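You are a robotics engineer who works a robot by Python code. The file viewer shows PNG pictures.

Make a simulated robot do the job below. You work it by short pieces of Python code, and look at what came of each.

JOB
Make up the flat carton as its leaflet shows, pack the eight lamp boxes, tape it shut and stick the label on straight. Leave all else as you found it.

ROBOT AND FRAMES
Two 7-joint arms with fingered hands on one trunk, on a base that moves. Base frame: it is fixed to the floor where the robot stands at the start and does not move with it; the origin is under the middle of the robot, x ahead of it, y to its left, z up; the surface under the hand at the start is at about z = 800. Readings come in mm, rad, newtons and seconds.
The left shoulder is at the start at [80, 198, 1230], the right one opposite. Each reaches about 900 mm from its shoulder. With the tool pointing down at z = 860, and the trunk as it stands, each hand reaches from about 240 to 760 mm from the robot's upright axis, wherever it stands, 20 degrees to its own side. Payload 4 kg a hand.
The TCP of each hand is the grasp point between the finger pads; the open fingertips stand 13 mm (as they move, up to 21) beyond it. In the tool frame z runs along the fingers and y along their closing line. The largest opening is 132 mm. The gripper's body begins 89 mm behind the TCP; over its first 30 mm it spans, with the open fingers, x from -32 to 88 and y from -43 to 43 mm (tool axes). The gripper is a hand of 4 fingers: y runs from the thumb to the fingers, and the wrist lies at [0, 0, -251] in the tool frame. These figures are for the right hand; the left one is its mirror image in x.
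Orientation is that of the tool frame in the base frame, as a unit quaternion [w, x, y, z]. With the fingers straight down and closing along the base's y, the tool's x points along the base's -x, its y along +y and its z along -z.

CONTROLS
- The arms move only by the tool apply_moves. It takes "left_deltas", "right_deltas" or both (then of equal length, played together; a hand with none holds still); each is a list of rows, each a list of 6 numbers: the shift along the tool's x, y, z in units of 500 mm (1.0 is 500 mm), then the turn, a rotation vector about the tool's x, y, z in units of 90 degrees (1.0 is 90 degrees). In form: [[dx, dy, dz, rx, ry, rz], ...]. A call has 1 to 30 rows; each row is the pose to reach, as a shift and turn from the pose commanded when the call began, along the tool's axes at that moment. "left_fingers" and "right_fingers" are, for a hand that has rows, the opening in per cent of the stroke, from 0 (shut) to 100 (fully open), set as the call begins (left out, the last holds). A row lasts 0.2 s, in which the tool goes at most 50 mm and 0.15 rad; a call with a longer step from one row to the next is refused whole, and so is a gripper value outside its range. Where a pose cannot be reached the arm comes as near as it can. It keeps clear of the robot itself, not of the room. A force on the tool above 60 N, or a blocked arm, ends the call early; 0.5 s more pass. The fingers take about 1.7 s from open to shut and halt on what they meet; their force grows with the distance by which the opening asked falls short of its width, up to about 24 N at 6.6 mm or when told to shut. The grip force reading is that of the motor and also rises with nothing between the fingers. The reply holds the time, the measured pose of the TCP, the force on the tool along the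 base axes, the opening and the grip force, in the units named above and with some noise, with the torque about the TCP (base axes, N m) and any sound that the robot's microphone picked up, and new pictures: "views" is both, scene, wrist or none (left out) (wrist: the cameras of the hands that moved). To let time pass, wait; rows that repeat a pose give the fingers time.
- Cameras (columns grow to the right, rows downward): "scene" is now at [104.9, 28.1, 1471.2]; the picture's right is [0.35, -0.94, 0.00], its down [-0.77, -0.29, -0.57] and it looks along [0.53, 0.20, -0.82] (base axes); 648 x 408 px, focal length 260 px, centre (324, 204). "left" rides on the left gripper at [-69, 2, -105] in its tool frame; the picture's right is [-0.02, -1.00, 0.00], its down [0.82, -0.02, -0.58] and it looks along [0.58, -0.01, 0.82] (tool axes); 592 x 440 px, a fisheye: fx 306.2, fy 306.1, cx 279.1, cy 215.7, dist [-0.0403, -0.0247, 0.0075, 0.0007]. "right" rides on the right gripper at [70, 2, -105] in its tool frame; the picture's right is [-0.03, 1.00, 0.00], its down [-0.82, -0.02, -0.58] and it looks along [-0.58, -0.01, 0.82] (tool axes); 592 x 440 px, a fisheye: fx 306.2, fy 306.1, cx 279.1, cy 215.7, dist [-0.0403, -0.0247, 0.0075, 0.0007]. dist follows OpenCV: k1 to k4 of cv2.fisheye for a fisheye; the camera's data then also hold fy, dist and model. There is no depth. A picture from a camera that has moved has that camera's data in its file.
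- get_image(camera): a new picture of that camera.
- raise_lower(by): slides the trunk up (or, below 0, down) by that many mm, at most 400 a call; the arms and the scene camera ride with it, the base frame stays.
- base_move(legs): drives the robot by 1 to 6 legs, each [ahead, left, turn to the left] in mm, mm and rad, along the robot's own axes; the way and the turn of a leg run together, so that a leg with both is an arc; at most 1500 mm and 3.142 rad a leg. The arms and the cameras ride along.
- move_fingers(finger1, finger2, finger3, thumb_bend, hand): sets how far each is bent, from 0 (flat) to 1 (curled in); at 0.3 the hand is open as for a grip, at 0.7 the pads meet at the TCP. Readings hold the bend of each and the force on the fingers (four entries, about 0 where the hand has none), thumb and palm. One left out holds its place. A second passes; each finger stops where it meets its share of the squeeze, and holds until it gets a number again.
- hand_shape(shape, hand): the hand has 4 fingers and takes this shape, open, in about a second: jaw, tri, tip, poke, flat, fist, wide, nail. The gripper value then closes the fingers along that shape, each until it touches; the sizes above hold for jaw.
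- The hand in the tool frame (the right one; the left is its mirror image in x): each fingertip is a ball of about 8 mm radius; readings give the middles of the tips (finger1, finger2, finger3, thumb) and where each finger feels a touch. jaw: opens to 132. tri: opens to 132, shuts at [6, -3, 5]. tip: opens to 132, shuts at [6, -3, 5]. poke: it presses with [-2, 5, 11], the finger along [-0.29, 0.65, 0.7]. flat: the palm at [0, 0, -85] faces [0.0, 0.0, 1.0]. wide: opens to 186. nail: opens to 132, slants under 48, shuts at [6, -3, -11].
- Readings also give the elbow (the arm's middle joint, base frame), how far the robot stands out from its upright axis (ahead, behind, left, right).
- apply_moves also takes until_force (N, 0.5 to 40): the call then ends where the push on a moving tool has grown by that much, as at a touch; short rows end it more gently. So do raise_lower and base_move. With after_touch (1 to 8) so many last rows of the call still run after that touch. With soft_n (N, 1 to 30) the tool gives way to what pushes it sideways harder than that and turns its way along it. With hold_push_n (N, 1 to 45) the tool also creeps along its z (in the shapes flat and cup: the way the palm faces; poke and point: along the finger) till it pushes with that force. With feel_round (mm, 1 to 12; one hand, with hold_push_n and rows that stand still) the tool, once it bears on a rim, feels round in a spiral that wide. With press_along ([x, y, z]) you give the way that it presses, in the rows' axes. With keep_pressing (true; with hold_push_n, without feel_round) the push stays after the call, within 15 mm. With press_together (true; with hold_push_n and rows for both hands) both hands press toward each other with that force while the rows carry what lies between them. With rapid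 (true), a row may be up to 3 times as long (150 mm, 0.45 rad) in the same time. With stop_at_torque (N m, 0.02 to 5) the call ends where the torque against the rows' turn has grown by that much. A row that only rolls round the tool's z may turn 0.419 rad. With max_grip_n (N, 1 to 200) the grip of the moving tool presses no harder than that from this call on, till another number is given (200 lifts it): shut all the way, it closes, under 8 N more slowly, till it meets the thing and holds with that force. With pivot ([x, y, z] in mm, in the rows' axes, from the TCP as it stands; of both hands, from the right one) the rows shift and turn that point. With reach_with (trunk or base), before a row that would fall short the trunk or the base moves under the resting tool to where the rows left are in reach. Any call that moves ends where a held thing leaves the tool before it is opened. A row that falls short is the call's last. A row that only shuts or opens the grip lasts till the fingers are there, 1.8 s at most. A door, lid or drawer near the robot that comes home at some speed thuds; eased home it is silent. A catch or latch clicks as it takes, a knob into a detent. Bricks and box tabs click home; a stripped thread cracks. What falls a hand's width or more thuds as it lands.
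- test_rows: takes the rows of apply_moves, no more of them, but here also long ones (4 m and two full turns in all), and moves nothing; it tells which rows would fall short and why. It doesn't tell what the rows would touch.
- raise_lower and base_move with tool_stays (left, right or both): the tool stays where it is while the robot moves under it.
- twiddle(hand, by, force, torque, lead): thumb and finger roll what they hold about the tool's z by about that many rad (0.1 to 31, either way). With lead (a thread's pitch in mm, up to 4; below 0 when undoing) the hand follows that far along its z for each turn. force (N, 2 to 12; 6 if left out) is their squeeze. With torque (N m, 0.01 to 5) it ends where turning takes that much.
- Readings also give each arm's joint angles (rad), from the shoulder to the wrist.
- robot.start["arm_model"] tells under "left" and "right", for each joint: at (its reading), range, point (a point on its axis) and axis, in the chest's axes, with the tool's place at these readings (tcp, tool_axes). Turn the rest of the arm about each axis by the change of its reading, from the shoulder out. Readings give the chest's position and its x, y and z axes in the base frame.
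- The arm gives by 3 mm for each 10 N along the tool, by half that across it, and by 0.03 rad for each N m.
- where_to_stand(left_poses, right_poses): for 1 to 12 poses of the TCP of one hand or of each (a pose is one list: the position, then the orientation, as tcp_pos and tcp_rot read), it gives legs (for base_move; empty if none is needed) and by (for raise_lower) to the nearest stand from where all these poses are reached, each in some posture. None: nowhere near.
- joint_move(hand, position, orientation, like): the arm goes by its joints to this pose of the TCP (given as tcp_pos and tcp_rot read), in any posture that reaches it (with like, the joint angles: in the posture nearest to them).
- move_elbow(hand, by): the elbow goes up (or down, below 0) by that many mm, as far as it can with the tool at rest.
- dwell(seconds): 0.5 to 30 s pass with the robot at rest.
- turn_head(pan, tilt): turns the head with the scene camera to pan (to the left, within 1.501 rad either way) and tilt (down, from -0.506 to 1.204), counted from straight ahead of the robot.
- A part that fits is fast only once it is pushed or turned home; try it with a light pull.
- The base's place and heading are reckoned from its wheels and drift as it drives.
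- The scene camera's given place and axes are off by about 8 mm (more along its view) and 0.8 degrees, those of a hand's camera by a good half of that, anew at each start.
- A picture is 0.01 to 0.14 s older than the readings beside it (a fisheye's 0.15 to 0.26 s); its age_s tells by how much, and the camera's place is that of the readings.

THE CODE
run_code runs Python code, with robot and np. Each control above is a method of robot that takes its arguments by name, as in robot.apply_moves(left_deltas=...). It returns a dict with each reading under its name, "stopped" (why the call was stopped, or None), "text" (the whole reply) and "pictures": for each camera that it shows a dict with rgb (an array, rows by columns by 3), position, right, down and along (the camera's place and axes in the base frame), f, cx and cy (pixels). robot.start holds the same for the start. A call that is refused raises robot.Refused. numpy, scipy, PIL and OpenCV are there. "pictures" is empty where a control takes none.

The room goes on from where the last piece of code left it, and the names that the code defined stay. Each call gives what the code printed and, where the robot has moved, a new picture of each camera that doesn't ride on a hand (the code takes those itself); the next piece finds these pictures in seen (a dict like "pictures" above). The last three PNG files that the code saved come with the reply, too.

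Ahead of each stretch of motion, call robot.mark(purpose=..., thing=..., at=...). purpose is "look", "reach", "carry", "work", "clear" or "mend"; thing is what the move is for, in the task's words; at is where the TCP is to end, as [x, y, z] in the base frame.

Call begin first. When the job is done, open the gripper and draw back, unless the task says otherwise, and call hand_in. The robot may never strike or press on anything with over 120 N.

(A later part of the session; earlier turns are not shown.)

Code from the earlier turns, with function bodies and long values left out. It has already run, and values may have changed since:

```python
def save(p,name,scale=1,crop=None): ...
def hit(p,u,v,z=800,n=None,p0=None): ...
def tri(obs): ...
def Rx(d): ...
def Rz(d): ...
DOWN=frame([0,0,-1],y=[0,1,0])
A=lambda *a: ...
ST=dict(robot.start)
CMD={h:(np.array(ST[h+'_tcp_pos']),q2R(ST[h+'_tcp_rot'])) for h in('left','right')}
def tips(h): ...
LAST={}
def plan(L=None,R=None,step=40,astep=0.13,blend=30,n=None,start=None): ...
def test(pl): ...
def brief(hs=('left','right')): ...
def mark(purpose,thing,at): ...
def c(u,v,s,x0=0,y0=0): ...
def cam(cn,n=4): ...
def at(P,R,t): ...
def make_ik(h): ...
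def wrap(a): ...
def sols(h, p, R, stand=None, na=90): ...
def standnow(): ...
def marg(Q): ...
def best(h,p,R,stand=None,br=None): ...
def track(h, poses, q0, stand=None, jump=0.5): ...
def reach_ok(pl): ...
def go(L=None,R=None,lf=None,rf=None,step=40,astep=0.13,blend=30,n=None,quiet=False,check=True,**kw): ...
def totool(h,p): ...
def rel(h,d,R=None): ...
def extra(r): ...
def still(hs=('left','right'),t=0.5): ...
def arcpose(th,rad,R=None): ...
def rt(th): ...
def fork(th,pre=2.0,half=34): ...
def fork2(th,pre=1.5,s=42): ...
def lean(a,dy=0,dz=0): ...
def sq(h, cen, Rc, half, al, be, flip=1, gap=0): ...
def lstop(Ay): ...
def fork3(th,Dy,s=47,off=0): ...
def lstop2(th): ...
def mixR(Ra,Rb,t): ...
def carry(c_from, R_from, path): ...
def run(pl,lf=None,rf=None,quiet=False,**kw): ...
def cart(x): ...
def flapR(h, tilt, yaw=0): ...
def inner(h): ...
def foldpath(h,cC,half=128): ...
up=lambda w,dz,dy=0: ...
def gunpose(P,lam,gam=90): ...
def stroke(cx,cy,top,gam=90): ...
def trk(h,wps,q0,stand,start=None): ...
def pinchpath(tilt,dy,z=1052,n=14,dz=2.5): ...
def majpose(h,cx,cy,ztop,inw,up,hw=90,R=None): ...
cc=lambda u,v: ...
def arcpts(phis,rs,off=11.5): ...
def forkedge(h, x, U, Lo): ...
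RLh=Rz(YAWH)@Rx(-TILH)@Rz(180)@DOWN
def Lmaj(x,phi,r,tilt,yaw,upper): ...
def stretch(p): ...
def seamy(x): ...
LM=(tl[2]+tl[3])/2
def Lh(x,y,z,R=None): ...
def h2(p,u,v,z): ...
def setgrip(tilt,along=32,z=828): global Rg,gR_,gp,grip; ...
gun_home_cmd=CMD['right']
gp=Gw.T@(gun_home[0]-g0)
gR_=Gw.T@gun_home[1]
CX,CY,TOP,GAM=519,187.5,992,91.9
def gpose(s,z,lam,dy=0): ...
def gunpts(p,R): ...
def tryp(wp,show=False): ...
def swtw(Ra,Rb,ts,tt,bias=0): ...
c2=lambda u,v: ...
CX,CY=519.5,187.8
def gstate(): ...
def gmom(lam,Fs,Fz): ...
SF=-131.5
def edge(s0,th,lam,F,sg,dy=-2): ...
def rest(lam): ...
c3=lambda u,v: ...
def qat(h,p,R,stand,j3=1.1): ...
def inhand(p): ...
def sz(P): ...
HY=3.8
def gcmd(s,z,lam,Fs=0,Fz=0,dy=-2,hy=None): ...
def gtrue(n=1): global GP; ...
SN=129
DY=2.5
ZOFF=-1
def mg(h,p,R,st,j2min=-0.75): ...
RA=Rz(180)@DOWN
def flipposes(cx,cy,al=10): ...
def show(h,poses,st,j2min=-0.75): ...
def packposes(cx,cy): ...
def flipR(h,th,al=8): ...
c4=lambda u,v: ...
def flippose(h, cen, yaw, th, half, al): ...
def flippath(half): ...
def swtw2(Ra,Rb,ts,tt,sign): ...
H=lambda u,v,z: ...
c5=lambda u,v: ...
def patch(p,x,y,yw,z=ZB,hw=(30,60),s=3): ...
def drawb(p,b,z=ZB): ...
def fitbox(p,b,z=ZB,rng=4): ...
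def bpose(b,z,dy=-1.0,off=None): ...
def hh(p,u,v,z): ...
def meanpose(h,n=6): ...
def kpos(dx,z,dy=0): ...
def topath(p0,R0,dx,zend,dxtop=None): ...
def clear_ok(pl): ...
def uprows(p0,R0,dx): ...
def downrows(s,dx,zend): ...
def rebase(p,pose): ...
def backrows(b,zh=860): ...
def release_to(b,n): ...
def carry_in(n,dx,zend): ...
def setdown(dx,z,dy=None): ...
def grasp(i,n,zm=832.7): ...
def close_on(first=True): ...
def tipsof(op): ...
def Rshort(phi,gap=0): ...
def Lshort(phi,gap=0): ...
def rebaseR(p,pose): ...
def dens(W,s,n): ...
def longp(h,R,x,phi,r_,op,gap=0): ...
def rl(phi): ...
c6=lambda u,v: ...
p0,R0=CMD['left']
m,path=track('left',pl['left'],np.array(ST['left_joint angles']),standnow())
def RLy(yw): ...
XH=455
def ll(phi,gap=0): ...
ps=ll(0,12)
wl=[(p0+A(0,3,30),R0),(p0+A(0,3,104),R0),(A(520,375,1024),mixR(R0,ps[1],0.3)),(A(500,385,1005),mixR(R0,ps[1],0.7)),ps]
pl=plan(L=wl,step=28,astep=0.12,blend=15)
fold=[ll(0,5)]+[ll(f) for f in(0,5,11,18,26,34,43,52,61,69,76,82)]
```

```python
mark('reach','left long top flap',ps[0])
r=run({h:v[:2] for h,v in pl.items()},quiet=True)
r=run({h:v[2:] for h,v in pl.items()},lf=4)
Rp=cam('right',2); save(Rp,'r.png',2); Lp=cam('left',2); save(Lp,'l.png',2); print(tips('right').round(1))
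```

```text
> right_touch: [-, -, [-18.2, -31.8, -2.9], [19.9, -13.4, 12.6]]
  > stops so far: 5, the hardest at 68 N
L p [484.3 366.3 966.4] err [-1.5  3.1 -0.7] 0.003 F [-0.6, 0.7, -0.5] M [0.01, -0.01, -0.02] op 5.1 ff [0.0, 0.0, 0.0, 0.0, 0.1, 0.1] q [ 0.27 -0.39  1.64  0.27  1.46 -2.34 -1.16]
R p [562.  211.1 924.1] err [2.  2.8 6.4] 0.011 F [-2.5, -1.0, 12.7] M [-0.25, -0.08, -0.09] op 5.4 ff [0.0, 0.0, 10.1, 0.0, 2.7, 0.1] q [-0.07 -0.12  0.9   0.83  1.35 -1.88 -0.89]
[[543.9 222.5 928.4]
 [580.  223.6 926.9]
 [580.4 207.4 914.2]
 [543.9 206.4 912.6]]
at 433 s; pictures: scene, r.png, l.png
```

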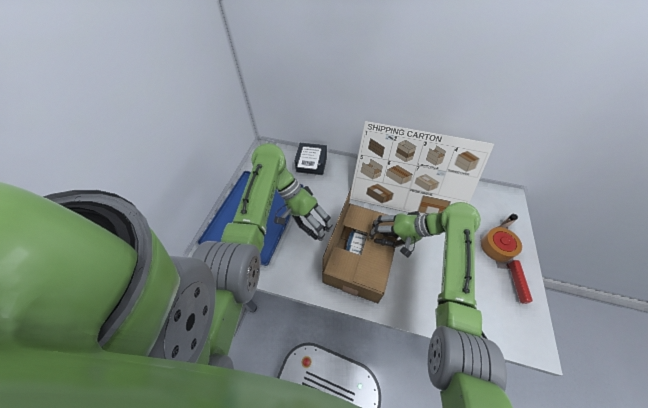

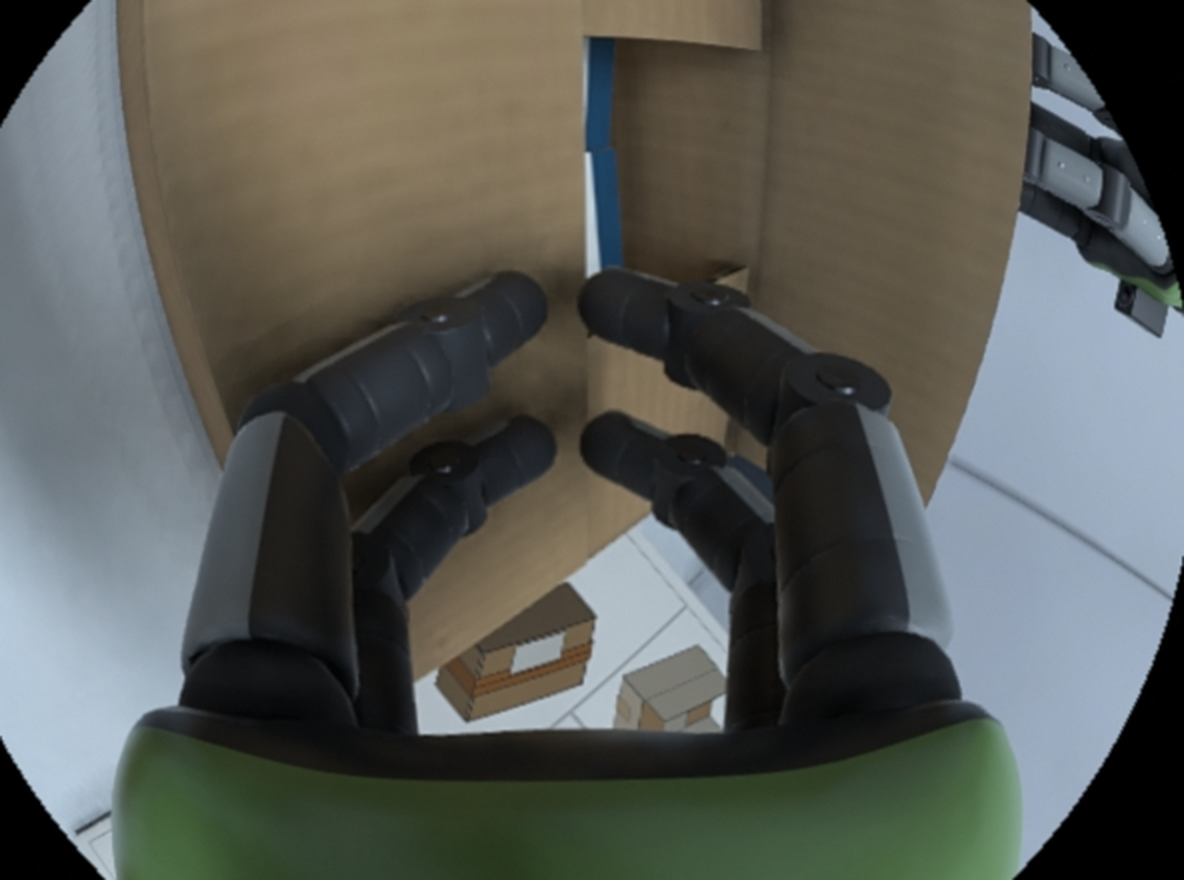

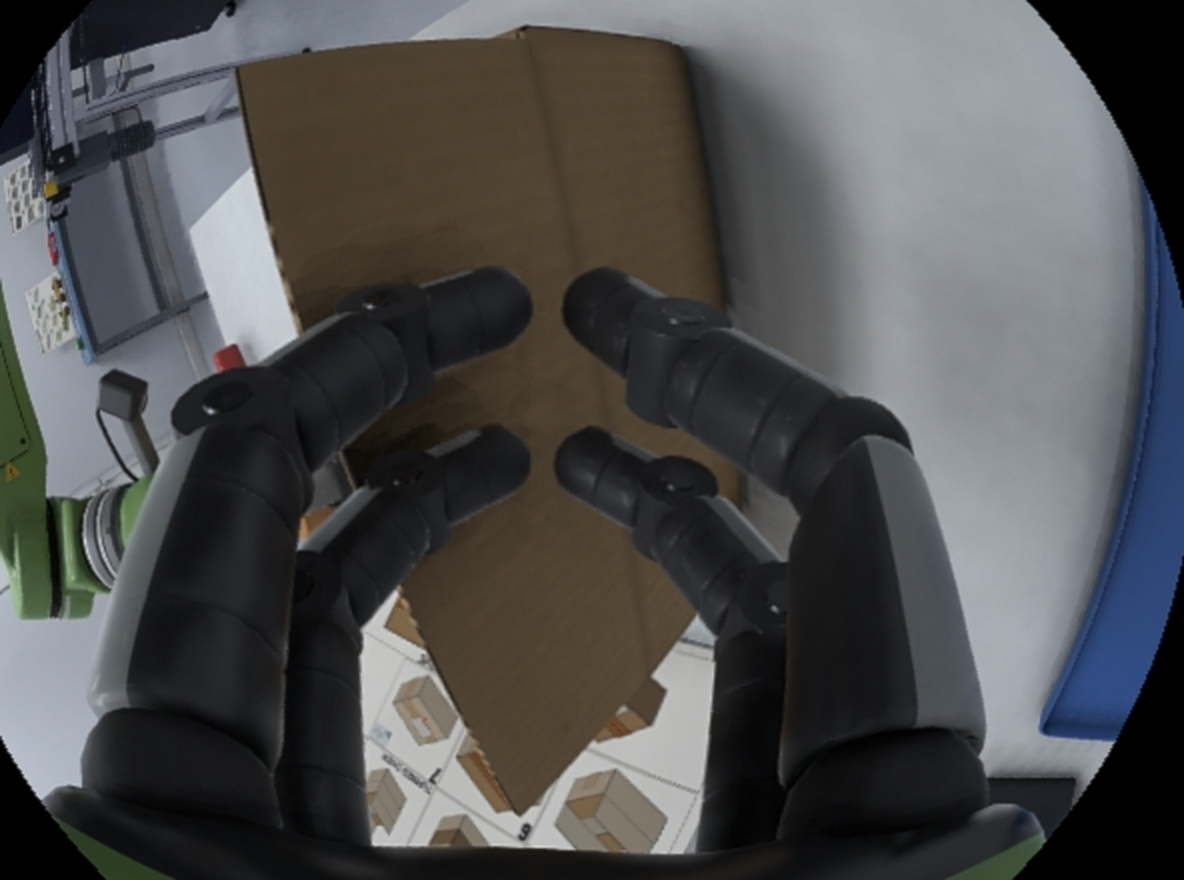

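```python
mark('work','fold the left long top flap',fold[-1][0])
r=run({'left':fold[:7]}); brief(['right'])
assert np.linalg.norm(ST['left_contact_force'])<16 and not r['stopped']
r=run({'left':fold[7:]}); brief(['right'])
Rp=cam('right',2); save(Rp,'r.png',2); Lp=cam('left',2); save(Lp,'l.png',2); print(tips('left').round(1))
S=cam('scene',4); save(S,'s.png',7,(300,170,430,325))
```

```text
> left_touch: [-, [23.1, 5.3, 11.3], -, -]
  > right_touch: [-, -, [-17.7, -32.5, -3.3], [21.0, -14.1, 14.5]]
  > stops so far: 5, the hardest at 68 N
L p [474.4 320.  963.7] err [-0.4  8.1 -1.4] 0.008 F [1.2, 6.9, 1.7] M [0.04, -0.04, 0.12] op 5.1 ff [0.0, 6.5, 0.0, 0.0, 0.0, 0.1] q [ 0.14 -0.42  1.53  0.47  1.53 -2.43 -1.06]
R p [562.  209.5 924.3] err [2.  1.2 6.6] 0.016 F [-1.1, -5.4, 13.8] M [-0.45, -0.13, -0.13] op 5.2 ff [0.0, 0.0, 12.1, 0.0, 1.5, 0.0] q [-0.07 -0.14  0.97  0.78  1.34 -1.87 -0.9 ]
  > left_touch: [-, [22.5, 19.4, 16.4], [22.8, -3.8, 11.3], -]
  > right_touch: [[21.0, 30.5, -14.5], -, [-17.6, -32.4, -4.5], [18.6, -10.7, 7.5]]
  > stops so far: 5, the hardest at 68 N
L p [460.7 252.4 942.6] err [1.3 6.7 6.1] 0.014 F [-2.0, 16.9, 16.3] M [-0.25, -0.24, 0.2] op 6.1 ff [0.0, 7.9, 15.2, 0.1, 0.1, 0.0] q [-0.06 -0.35  1.42  0.48  1.48 -2.36 -1.12]
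R p [563.7 207.1 923. ] err [ 3.7 -1.2  5.3] 0.016 F [3.5, -13.8, 7.4] M [-0.12, -0.18, 0.2] op 3.9 ff [11.5, 0.0, 10.1, 0.0, 5.2, 0.0] q [-0.06 -0.13  0.96  0.77  1.34 -1.88 -0.92]
[[439.7 253.2 944.4]
 [465.2 225.5 947.9]
 [477.1 245.4 937.1]
 [448.8 265.  931.3]]
at 437 s; pictures: scene, r.png, l.png, s.png
```

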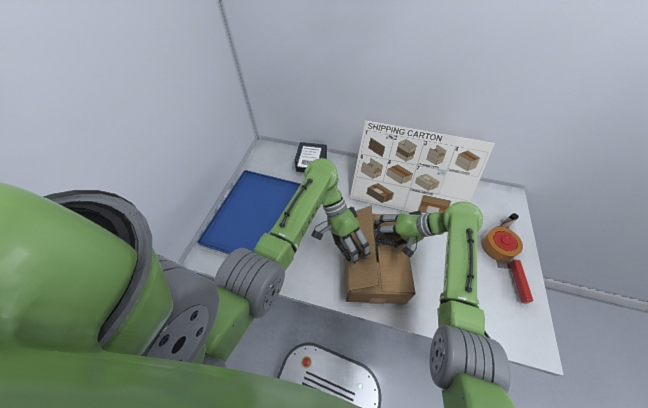

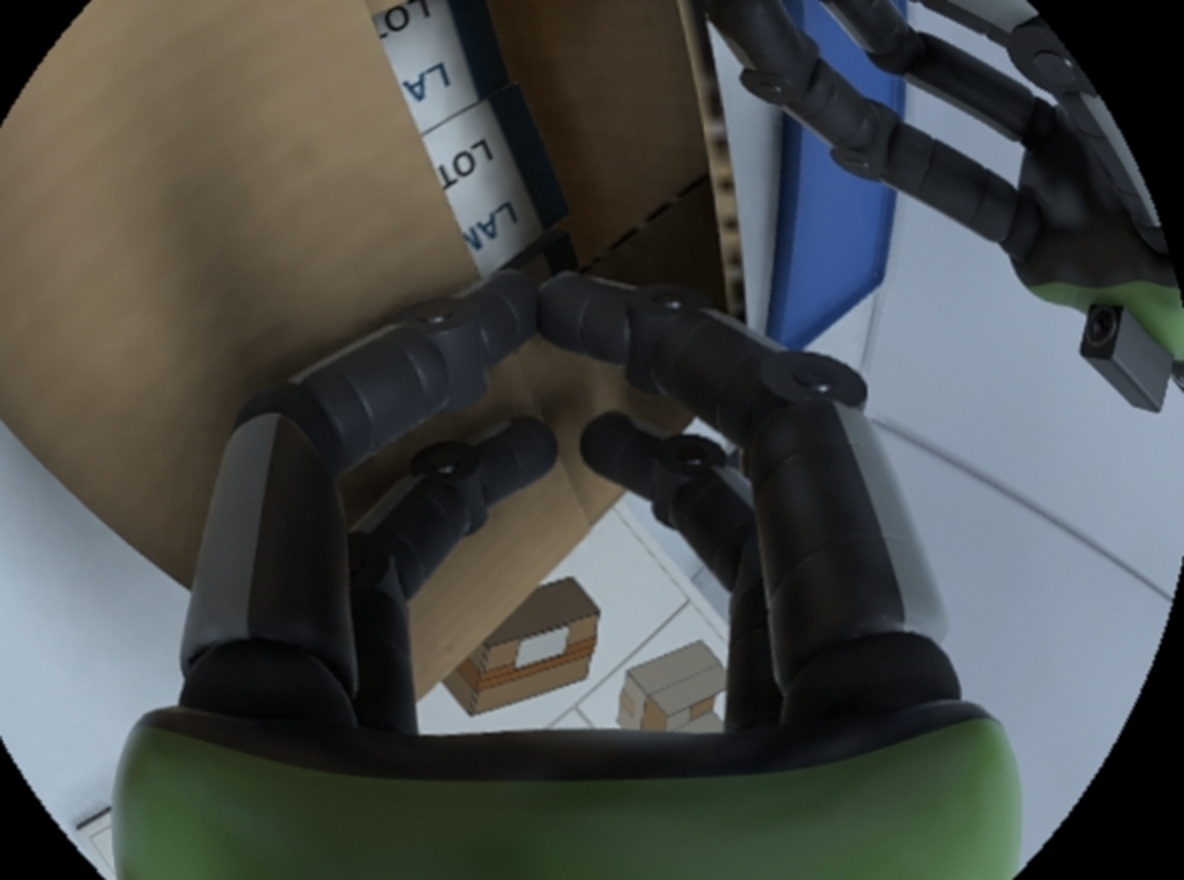

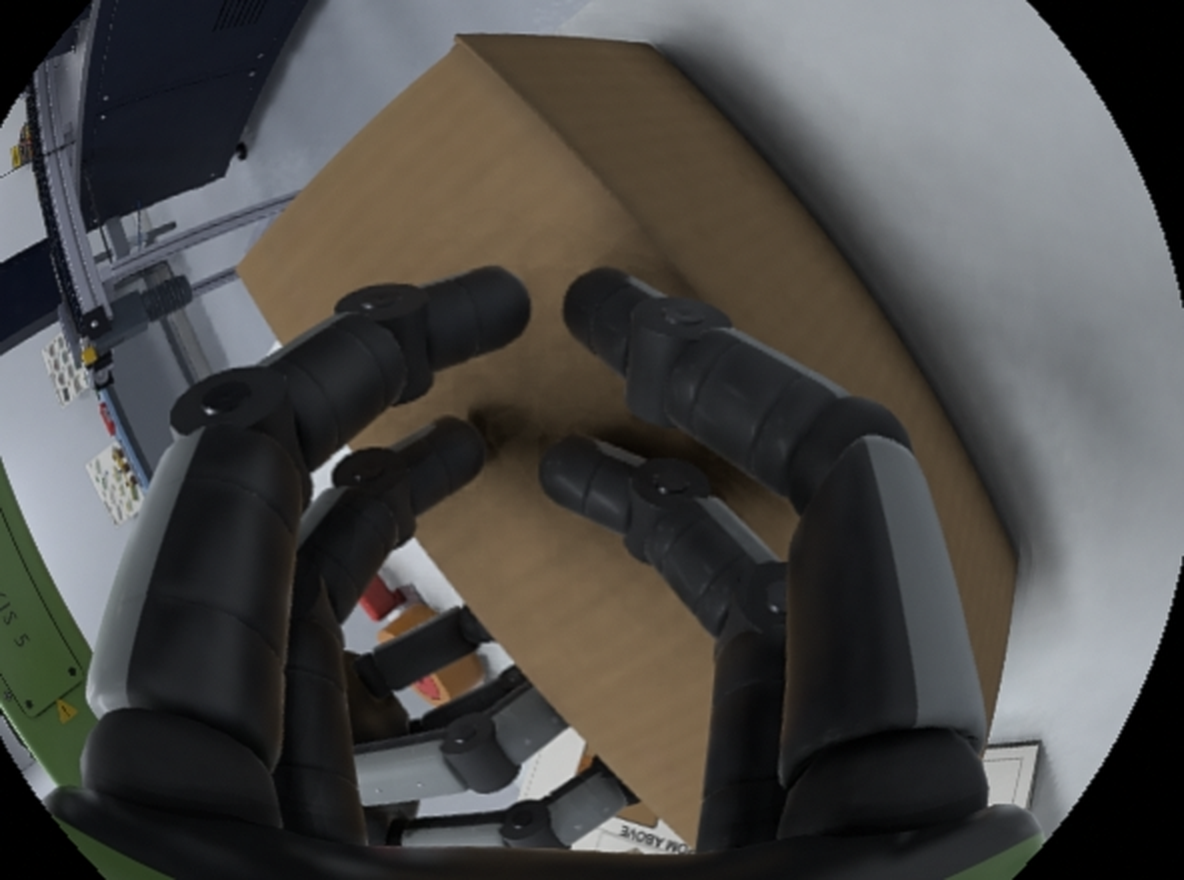

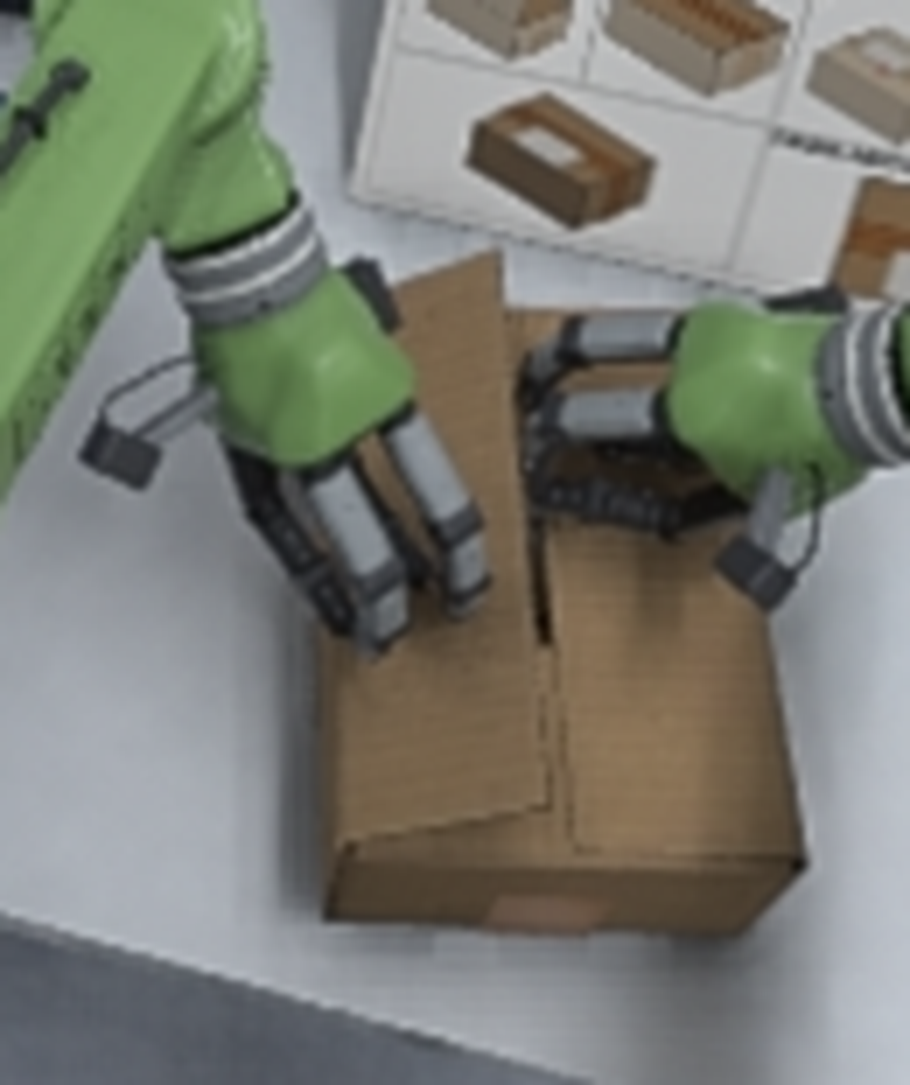

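```python
S=cam('scene',4); Lp=cam('left',3); Rp=cam('right',3)
save(S,'s.png',7,(300,170,440,320)); save(Lp,'l.png',2); save(Rp,'r.png',2)
```

```text
at 437 s; pictures: s.png, l.png, r.png
```

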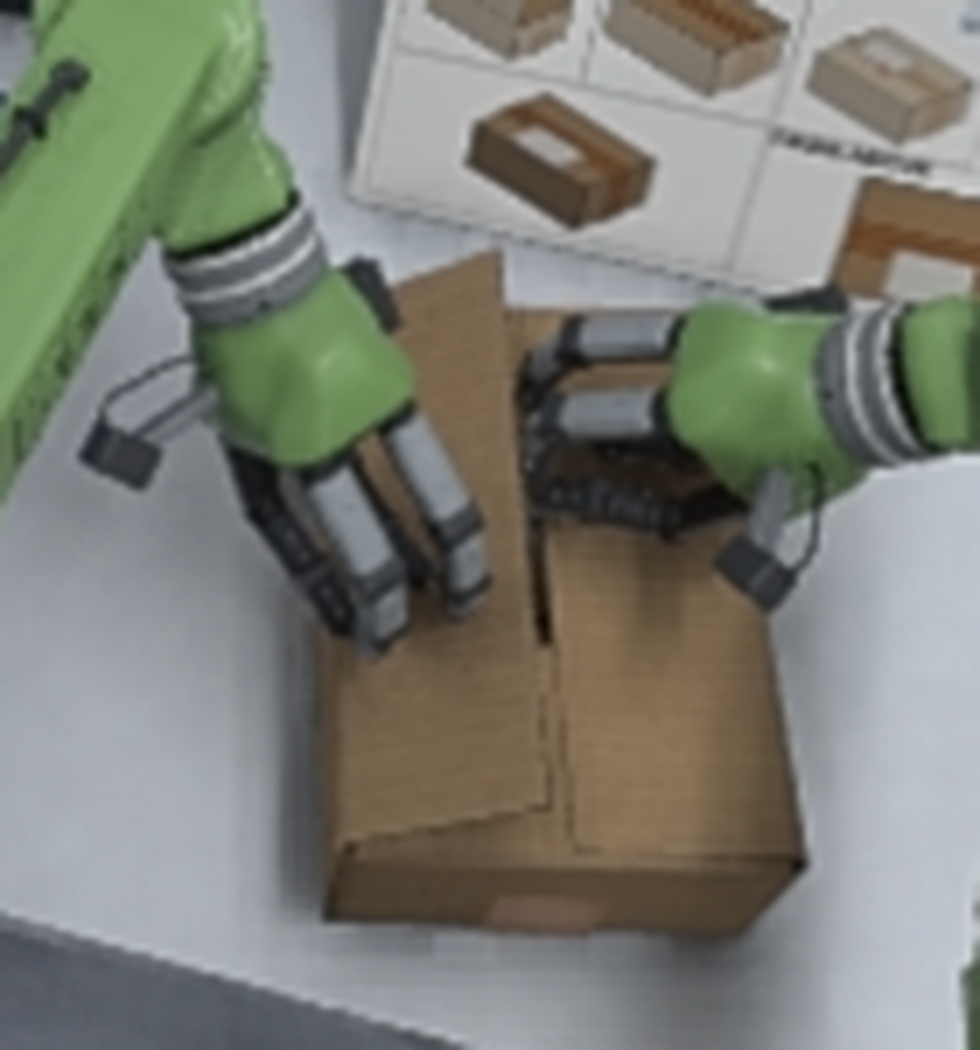

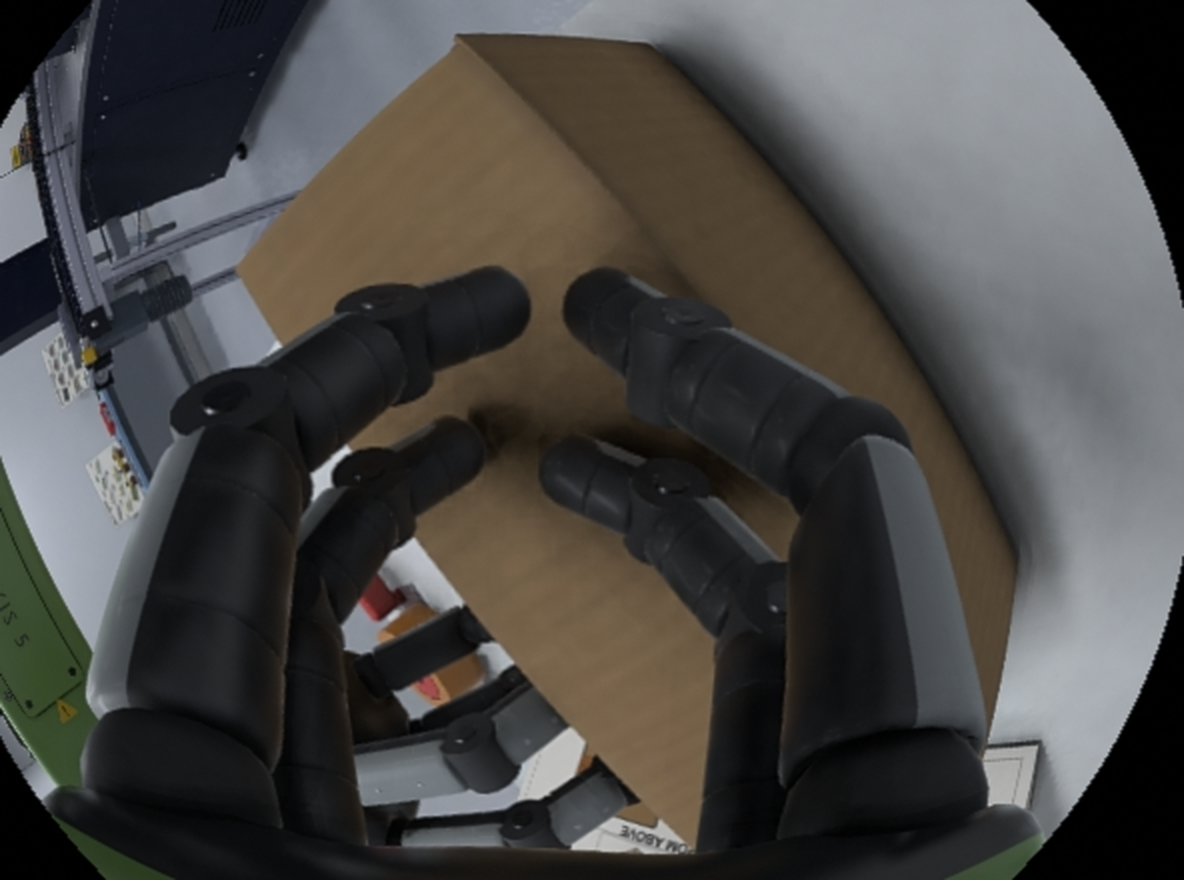

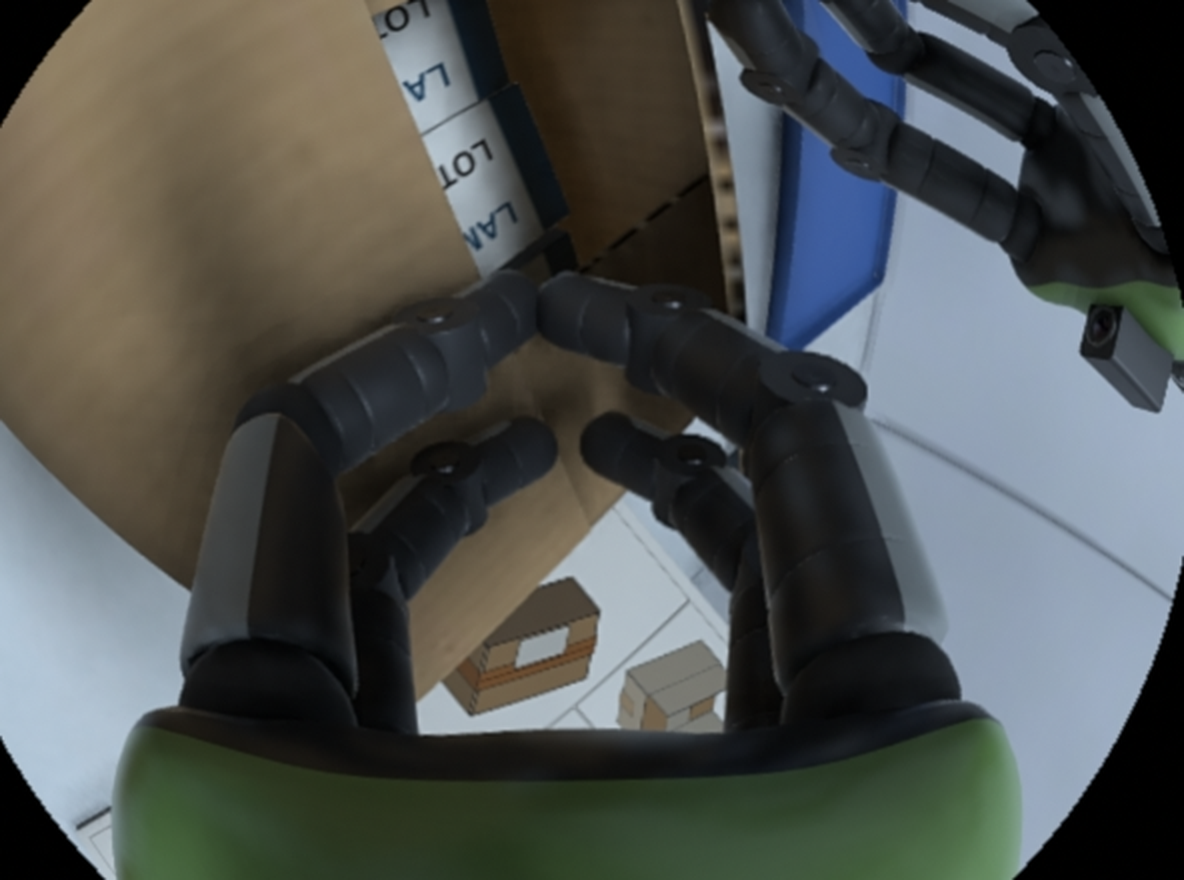

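```python
for nm,uv,z in [('NLtop',(338,850),903),('NRtop',(806,860),903),('NLbot',(326,917),800.5),('NRbot',(745,935),800.5),('seamN',(577,850),904),('seamM',(550,545),904),('far',(510,312),903),('far2',(600,312),903)]:
    print(nm,hit(S,*c6(*uv),z=z).round(1))
print('flap near corner',tri([(S,*c6(550,803)),(Lp,*c(236,268,2))]))
print('hinge near corner',tri([(S,*c6(342,848)),(Lp,*c(455,37,2))]))
print('NLbot',tri([(S,*c6(326,917)),(Lp,*c(650,45,2))]), hh(Lp,650,45,800.5), hh(Lp,1018,555,800.5))
for uv in [(365,0),(480,275),(540,410),(590,525)]: print('right flap edge',hh(Rp,*uv,904).round(1))
for uv in [(0,425),(90,515),(190,590)]: print('right hinge',hh(Rp,*uv,903).round(1))
for uv in [(420,700),(590,525),(700,420)]: print('far edge',hh(Rp,*uv,903).round(1))
print(tips('left').round(1)); print(tips('right').round(1))
brief()
print(standnow())
```

```text
NLtop [368.1 243.  903. ]
NRtop [429.7  67.8 903. ]
NLbot [369.6 240.6 800.5]
NRbot [427.4  64.7 800.5]
seamN [401.2 154.  904. ]
seamM [526.9 195.7 904. ]
far [639.5 242.6 903. ]
far2 [654.7 202.4 903. ]
flap near corner (array([394.94640862, 173.50157539, 958.82331983]), [array([-0.1,  0.1]), array([-0.1,  0.8])])
hinge near corner (array([368.36400877, 241.4913442 , 907.14552987]), [array([ 0.1, -0. ]), array([ 0.2, -0.4])])
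NLbot (array([368.03248281, 240.68050865, 805.78797699]), [array([-0.,  0.]), array([-0.1,  0.2])]) [366.16058856 238.34481393 800.5       ] [610.11428729 323.24741731 800.5       ]
right flap edge [479.2 180.2 904. ]
right flap edge [540.9 201.1 904. ]
right flap edge [583.3 216.2 904. ]
right flap edge [639.  235.5 904. ]
right hinge [529.   97.8 903. ]
right hinge [554.  106.6 903. ]
right hinge [582.  117.6 903. ]
far edge [671.  159.2 903. ]
far edge [640.4 236.5 903. ]
far edge [626.  295.8 903. ]
[[439.7 253.2 944.4]
 [465.2 225.5 947.9]
 [477.1 245.4 937.1]
 [448.8 265.  931.3]]
[[545.8 210.1 921.7]
 [581.7 219.6 925.8]
 [582.  203.1 913. ]
 [544.3 203.4 912. ]]
L p [460.7 252.4 942.6] err [1.3 6.7 6.1] 0.014 F [-2.0, 16.9, 16.3] M [-0.25, -0.24, 0.2] op 6.1 ff [0.0, 7.9, 15.2, 0.1, 0.1, 0.0] q [-0.06 -0.35  1.42  0.48  1.48 -2.36 -1.12]
R p [563.7 207.1 923. ] err [ 3.7 -1.2  5.3] 0.016 F [3.5, -13.8, 7.4] M [-0.12, -0.18, 0.2] op 3.9 ff [11.5, 0.0, 10.1, 0.0, 5.2, 0.0] q [-0.06 -0.13  0.96  0.77  1.34 -1.88 -0.92]
(50.5, 210.8, -0.00329998802107827, 1387.9)
at 437 s; pictures: none, as the robot has not moved
```

```python
print('old',CX,CY,TOP,GAM,ZOFF,HY,SF,SN,DY); print('gp',gp,'\ngR_',gR_.round(2)); print('RLh',RLh.round(2),'LM',LM); print(gun_home_cmd)
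OLD=(CX,CY,TOP,GAM)
def tapepath():
    far=[(-160,35,-8),(-155,-20,-8),(-150,-60,-8),(-143,-30,-8),(-143,0,-5),(-131,12,2),(-90,12,10),(-30,12,12)]
    near=[(-30,12,12),(20,12,22),(70,12,36),(112,12,48),(143,5,46),(141,-30,45),(141,-62,45),(141,-62,24)]
    return far,near
far,near=tapepath()
for (CX,CY,GAM) in [(OLD[0],OLD[1],OLD[3]),(523,198,109.2),(523,198,100),(523,205,90)]:
    TOP=904
    print('---',CX,CY,GAM)
    for st in [(50,210,0,1350),(50,210,0,1300),(90,210,0,1330),(130,210,0,1330)]:
        print(st,[round(mg('right',*gpose(*w),st)[0],2) for w in far],' gun',round(mg('right',*gun_home_cmd,st)[0],2))
    for st in [(-210,210,0,1330),(-150,210,0,1330),(-150,150,0,1330)]:
        print(st,[round(mg('right',*gpose(*w),st)[0],2) for w in near],[round(gpose(*w)[0][0]-st[0]) for w in near])
CX,CY,TOP,GAM=OLD
print(LAST['r']['text'][-900:])
```

```text
old 519.5 187.8 992 91.9 -1 3.8 -131.5 129 2.5
gp [199.03144775   6.49713835  -0.3       ] 
gR_ [[ 0.99  0.14 -0.01]
 [-0.14  0.99  0.  ]
 [-0.01  0.   -1.  ]]
RLh [[ 0.82  0.45  0.35]
 [ 0.57 -0.65 -0.5 ]
 [ 0.    0.62 -0.79]] LM [ -0.7  -10.8    5.05]
(array([ 640.20008351, -243.81846424,  828.        ]), array([[-0.96363383, -0.26722619,  0.        ],
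       [-0.26722619,  0.96363383,  0.        ],
       [ 0.        ,  0.        , -1.        ]]))
--- 519.5 187.8 91.9
(50, 210, 0, 1350) [0.47, -9, -9, 0.33, 0.52, 0.54, 0.51, 0.45]  gun 0.43
(50, 210, 0, 1300) [0.47, 0.45, 0.39, 0.47, 0.55, 0.53, 0.49, 0.43]  gun 0.54
(90, 210, 0, 1330) [0.54, 0.55, 0.52, 0.55, 0.54, 0.51, 0.47, 0.4]  gun 0.66
(130, 210, 0, 1330) [0.53, 0.53, 0.56, 0.54, 0.53, 0.5, 0.44, 0.36]  gun 0.73
(-210, 210, 0, 1330) [-9, 0.55, 0.5, 0.47, 0.43, 0.46, 0.49, 0.51] [724, 641, 548, 474, 448, 453, 453, 514]
(-150, 210, 0, 1330) [0.45, 0.52, 0.47, 0.39, 0.36, 0.38, 0.41, 0.47] [664, 581, 488, 414, 388, 393, 393, 454]
(-150, 150, 0, 1330) [0.45, 0.63, 0.61, 0.58, 0.53, 0.45, 0.56, 0.6] [664, 581, 488, 414, 388, 393, 393, 454]
--- 523 198 109.2
(50, 210, 0, 1350) [-9, -9, -9, -9, -9, 0.3, 0.28, 0.16]  gun 0.43
(50, 210, 0, 1300) [-9, -9, -9, -9, -9, 0.33, 0.23, 0.11]  gun 0.54
(90, 210, 0, 1330) [-9, -9, -9, -9, 0.34, 0.33, 0.25, 0.11]  gun 0.66
(130, 210, 0, 1330) [0.37, 0.4, 0.3, 0.39, 0.36, 0.3, 0.24, 0.05]  gun 0.73
(-210, 210, 0, 1330) [-9, -9, -0.07, -0.28, -0.28, -0.28, -0.25, -0.09] [728, 649, 561, 492, 467, 471, 471, 529]
(-150, 210, 0, 1330) [-9, 0.12, -0.28, -0.28, -0.28, -0.28, -0.28, -0.28] [668, 589, 501, 432, 407, 411, 411, 469]
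(-150, 150, 0, 1330) [-9, 0.32, 0.2, -0.0, -0.11, -0.07, -0.02, 0.13] [668, 589, 501, 432, 407, 411, 411, 469]
--- 523 198 100
(50, 210, 0, 1350) [-9, -9, -9, -9, -9, 0.47, 0.41, 0.35]  gun 0.43
(50, 210, 0, 1300) [-9, -9, -9, -9, 0.37, 0.44, 0.4, 0.32]  gun 0.54
(90, 210, 0, 1330) [0.48, 0.45, -9, 0.43, 0.48, 0.45, 0.4, 0.31]  gun 0.66
(130, 210, 0, 1330) [0.46, 0.49, 0.5, 0.48, 0.46, 0.44, 0.37, 0.25]  gun 0.73
(-210, 210, 0, 1330) [-9, -9, 0.34, 0.26, 0.22, 0.24, 0.26, 0.34] [728, 646, 554, 481, 456, 460, 460, 520]
(-150, 210, 0, 1330) [-9, 0.38, 0.29, 0.19, 0.1, 0.14, 0.18, 0.28] [668, 586, 494, 421, 396, 400, 400, 460]
(-150, 150, 0, 1330) [-9, 0.5, 0.47, 0.39, 0.34, 0.38, 0.41, 0.46] [668, 586, 494, 421, 396, 400, 400, 460]
--- 523 205 90
(50, 210, 0, 1350) [0.42, 0.31, -9, 0.45, 0.54, 0.59, 0.57, 0.53]  gun 0.43
(50, 210, 0, 1300) [0.59, 0.5, 0.43, 0.61, 0.59, 0.58, 0.55, 0.52]  gun 0.54
(90, 210, 0, 1330) [0.59, 0.6, 0.56, 0.6, 0.59, 0.58, 0.54, 0.5]  gun 0.66
(130, 210, 0, 1330) [0.57, 0.59, 0.59, 0.58, 0.57, 0.56, 0.52, 0.46]  gun 0.73
(-210, 210, 0, 1330) [-9, 0.55, 0.58, 0.55, 0.53, 0.55, 0.56, 0.59] [728, 644, 551, 477, 451, 456, 456, 517]
(-150, 210, 0, 1330) [0.43, 0.58, 0.55, 0.51, 0.49, 0.44, 0.52, 0.54] [668, 584, 491, 417, 391, 396, 396, 457]
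(-150, 150, 0, 1330) [0.45, 0.69, 0.69, 0.59, 0.51, 0.43, 0.54, 0.62] [668, 584, 491, 417, 391, 396, 396, 457]
, 0.363]
right_contact_force: [3.5, -13.8, 7.4]
right_moment: [-0.12, -0.18, 0.2]
right_opening: 3.9
right_grasp_force: 0.1
right_shape: jaw
right_bend: [0.73, 0.68, 0.69, 0.69]
right_finger forces: [11.5, 0.0, 10.1, 0.0, 5.2, 0.0]
right_fingertips: [[17.9, 1.5, 2.8], [-18.0, 11.0, 6.6], [-18.2, -9.9, 4.9], [19.6, -10.0, 5.4]]
right_touch: [[21.0, 30.5, -14.5], -, [-17.6, -32.4, -4.5], [18.6, -10.7, 7.5]]
right_joint angles: [-0.058, -0.133, 0.963, 0.773, 1.34, -1.876, -0.918]
right_elbow: [254.3, 20.5, 1132.4]
left joints allow a turn about the tool's z of: [2.443, -4.363]
trunk travel left (down, up): [-800.0, 40.0]
robot x, y, heading: [50.8, 209.3, -0.003]
stands out: [571.0, 275.0, 275.0, 275.0]
chest position: [50.5, 210.8, 1387.9]
chest axes: [[1.0, -0.0033, 0.0001], [0.0033, 1.0, -0.0006], [-0.0001, 0.0006, 1.0]]
head pan, tilt: [0.356, 0.962]
stops so far: 5, the hardest at 68 N
at 437 s; pictures: none, as the robot has not moved
```

```python
KC=A(522.7,197.7,0); KW_=19.2
def kp(u,v,z,C=None,yw=None): 
    C=KC if C is None else C; yw=KW_ if yw is None else yw
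    return C+Rz(yw)@A(u,v,0)+A(0,0,z)
def kuv(P): 
    return (np.atleast_2d(P)-KC)@Rz(KW_)
RR2=Rz(15)@Rx(43)@DOWN; RMt=A(0,-10.6,5)
R0=CMD['right'][1]
W=[(at(kp(39,-14,917),mixR(R0,RR2,.3),RMt),mixR(R0,RR2,.3)),(at(kp(42,-38,921),RR2,RMt),RR2),(at(kp(43,-40,903),RR2,RMt),RR2)]
nl=Rz(KW_)@A(0,.58,.81)
mark('mend','right flap of the carton',W[-1][0])
r=go(L=[rel('left',nl*4)],R=W,step=9,blend=8)
print(kuv(tips('right')).round(1)); print(kuv(tips('left')).round(1))
S=cam('scene',3); Rp=cam('right',1)
save(S,'s.png',7,(300,170,440,320)); save(Rp,'r.png',2)
```

```text
> left_touch: [-, -, [23.5, -8.8, 14.6], -]
  > right_touch: [-, -, [-18.3, -28.1, -3.9], [19.3, -11.9, 8.5]]
  > stops so far: 5, the hardest at 68 N
L p [457.7 250.9 943.7] err [-0.9  3.   4. ] 0.011 F [-1.1, -0.2, 8.5] M [-0.11, -0.13, -0.01] op 4.4 ff [0.0, 0.0, 7.8, 0.1, 0.1, 0.0] q [-0.06 -0.34  1.42  0.48  1.48 -2.36 -1.12]
R p [577.2 178.6 920.3] err [1.9 0.3 6.4] 0.014 F [-4.7, 0.2, 17.2] M [-0.29, -0.17, -0.11] op 4.7 ff [0.1, 0.0, 13.0, 0.0, 3.0, 0.1] q [-0.01  0.17  0.8   0.55  1.44 -2.09 -1.09]
[[ 28.  -23.3 924.1]
 [ 64.1 -24.8 923.1]
 [ 63.7 -37.6 915.7]
 [ 25.8 -37.5 912.7]]
[[-63.4  79.4 945.5]
 [-41.7  50.3 946.3]
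 [-29.5  59.8 932.4]
 [-51.   87.5 932.5]]
at 438 s; pictures: scene, s.png, r.png
```

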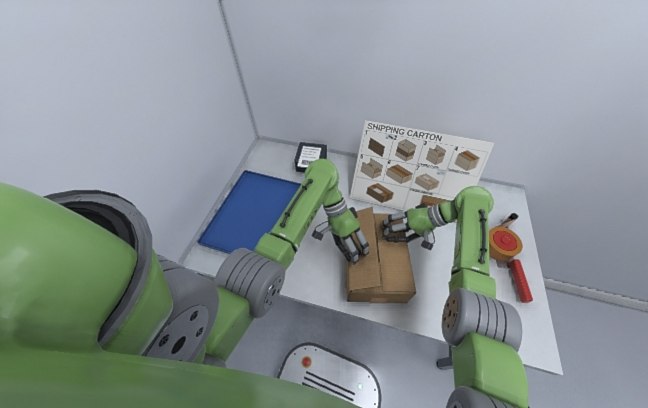

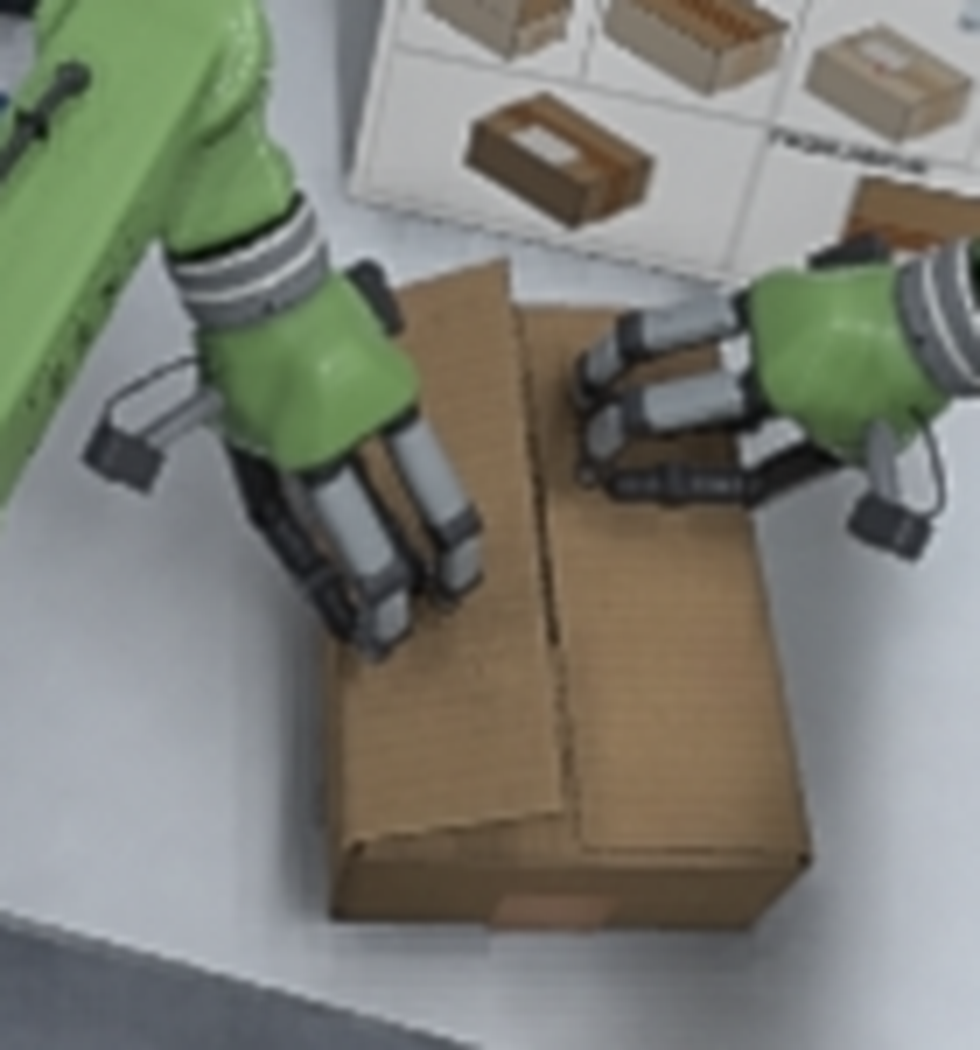

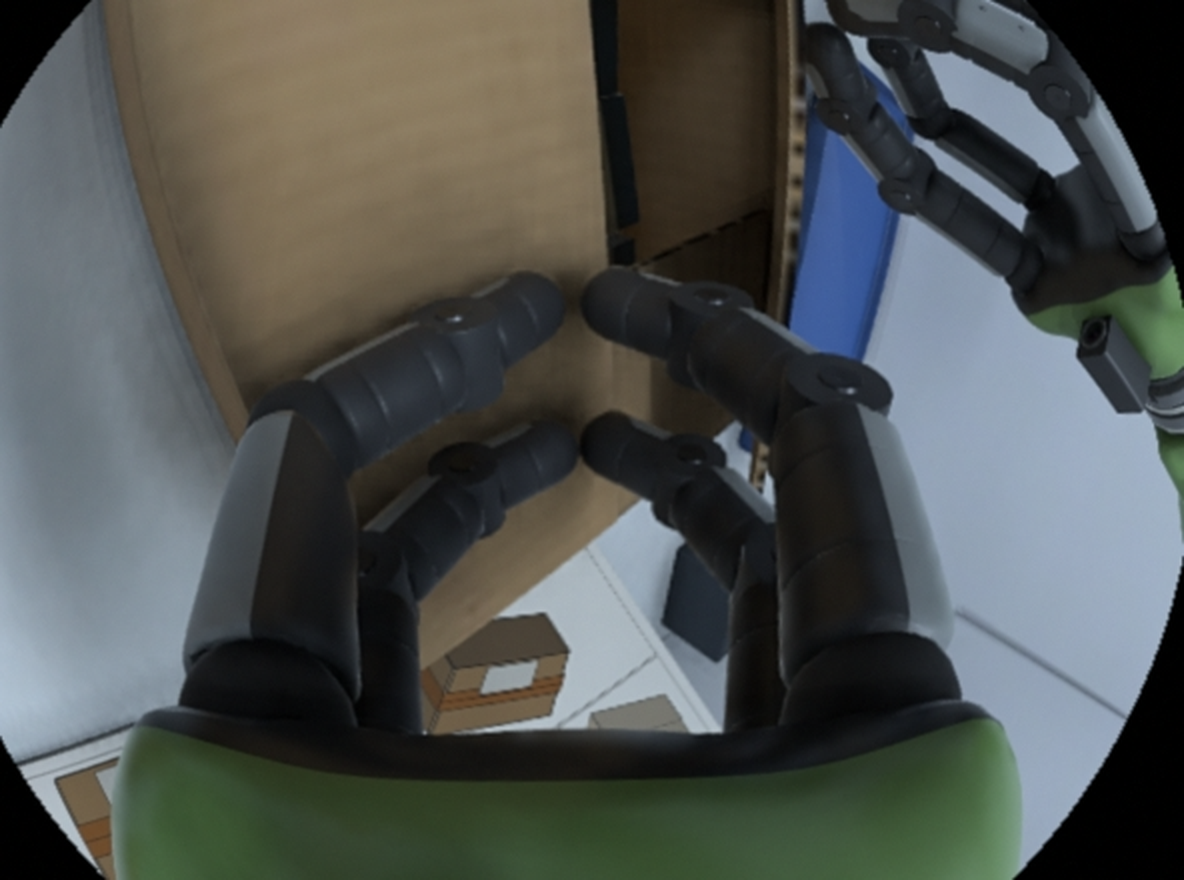

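```python
for nm,uv,z in [('NLtop',(342,850),903),('NRtop',(812,860),903),('NLbot',(331,917),800.5),('NRbot',(751,930),800.5),('seamN',(583,850),904),('seamM',(558,560),904)]:
    P=hit(S,*c6(*uv),z=z); print(nm,P.round(1),kuv(P).round(1))
RLs=RLy(-33)
off=A(0,-2.5,0)
W=[Lh(*(kp(u,v,z)+off),RLs) for u,v,z in [(-52,58,920),(-66,34,912),(-77,12,909),(-80,-1,909),(-80,-2,905)]]
mark('work','left long flap of the carton',W[-1][0])
r=go(L=W,step=9,blend=8)
brief(['right'])
print(kuv(tips('left')).round(1))
S=cam('scene',3); Lp=cam('left',2)
save(S,'s.png',7,(300,170,440,320)); save(Lp,'l.png',2)
```

```text
NLtop [367.7 240.8 903. ] [[-132.2   91.7  903. ]]
NRtop [429.6  64.8 903. ] [[-131.7  -94.9  903. ]]
NLbot [369.5 237.9 800.5] [[-131.5   88.4  800.5]]
NRbot [429.5  61.9 800.5] [[-132.6  -97.6  800.5]]
seamN [401.1 151.  904. ] [[-130.2   -4.1  904. ]]
seamM [520.3 190.  904. ] [[ -4.8  -6.5 904. ]]
  > left_touch: [-, -, [17.6, -29.8, -2.4], [-21.2, -9.3, 13.1]]
  > right_touch: [-, -, [-18.5, -31.4, -4.1], [20.0, -13.9, 12.3]]
  > stops so far: 5, the hardest at 68 N
L p [444.6 165.7 920.6] err [-0.9  3.6  5. ] 0.010 F [0.8, 3.9, 9.5] M [0.14, -0.06, 0.02] op 5.7 ff [0.1, 0.0, 6.8, 0.1, 4.0, 0.0] q [-0.27 -0.3   1.3   0.53  1.37 -2.13 -1.11]
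R p [576.5 181.1 923.5] err [1.2 2.8 9.6] 0.017 F [-6.8, 3.2, 22.8] M [-0.32, -0.11, 0.05] op 5.7 ff [0.0, 0.1, 15.0, 0.0, 8.1, 0.0] q [-0.01  0.17  0.81  0.55  1.44 -2.1  -1.09]
[[-103.8    3.2  922.5]
 [ -82.1  -25.8  923.2]
 [ -71.2  -16.6  912.3]
 [ -92.6   12.8  912. ]]
at 441 s; pictures: scene, s.png, l.png
```

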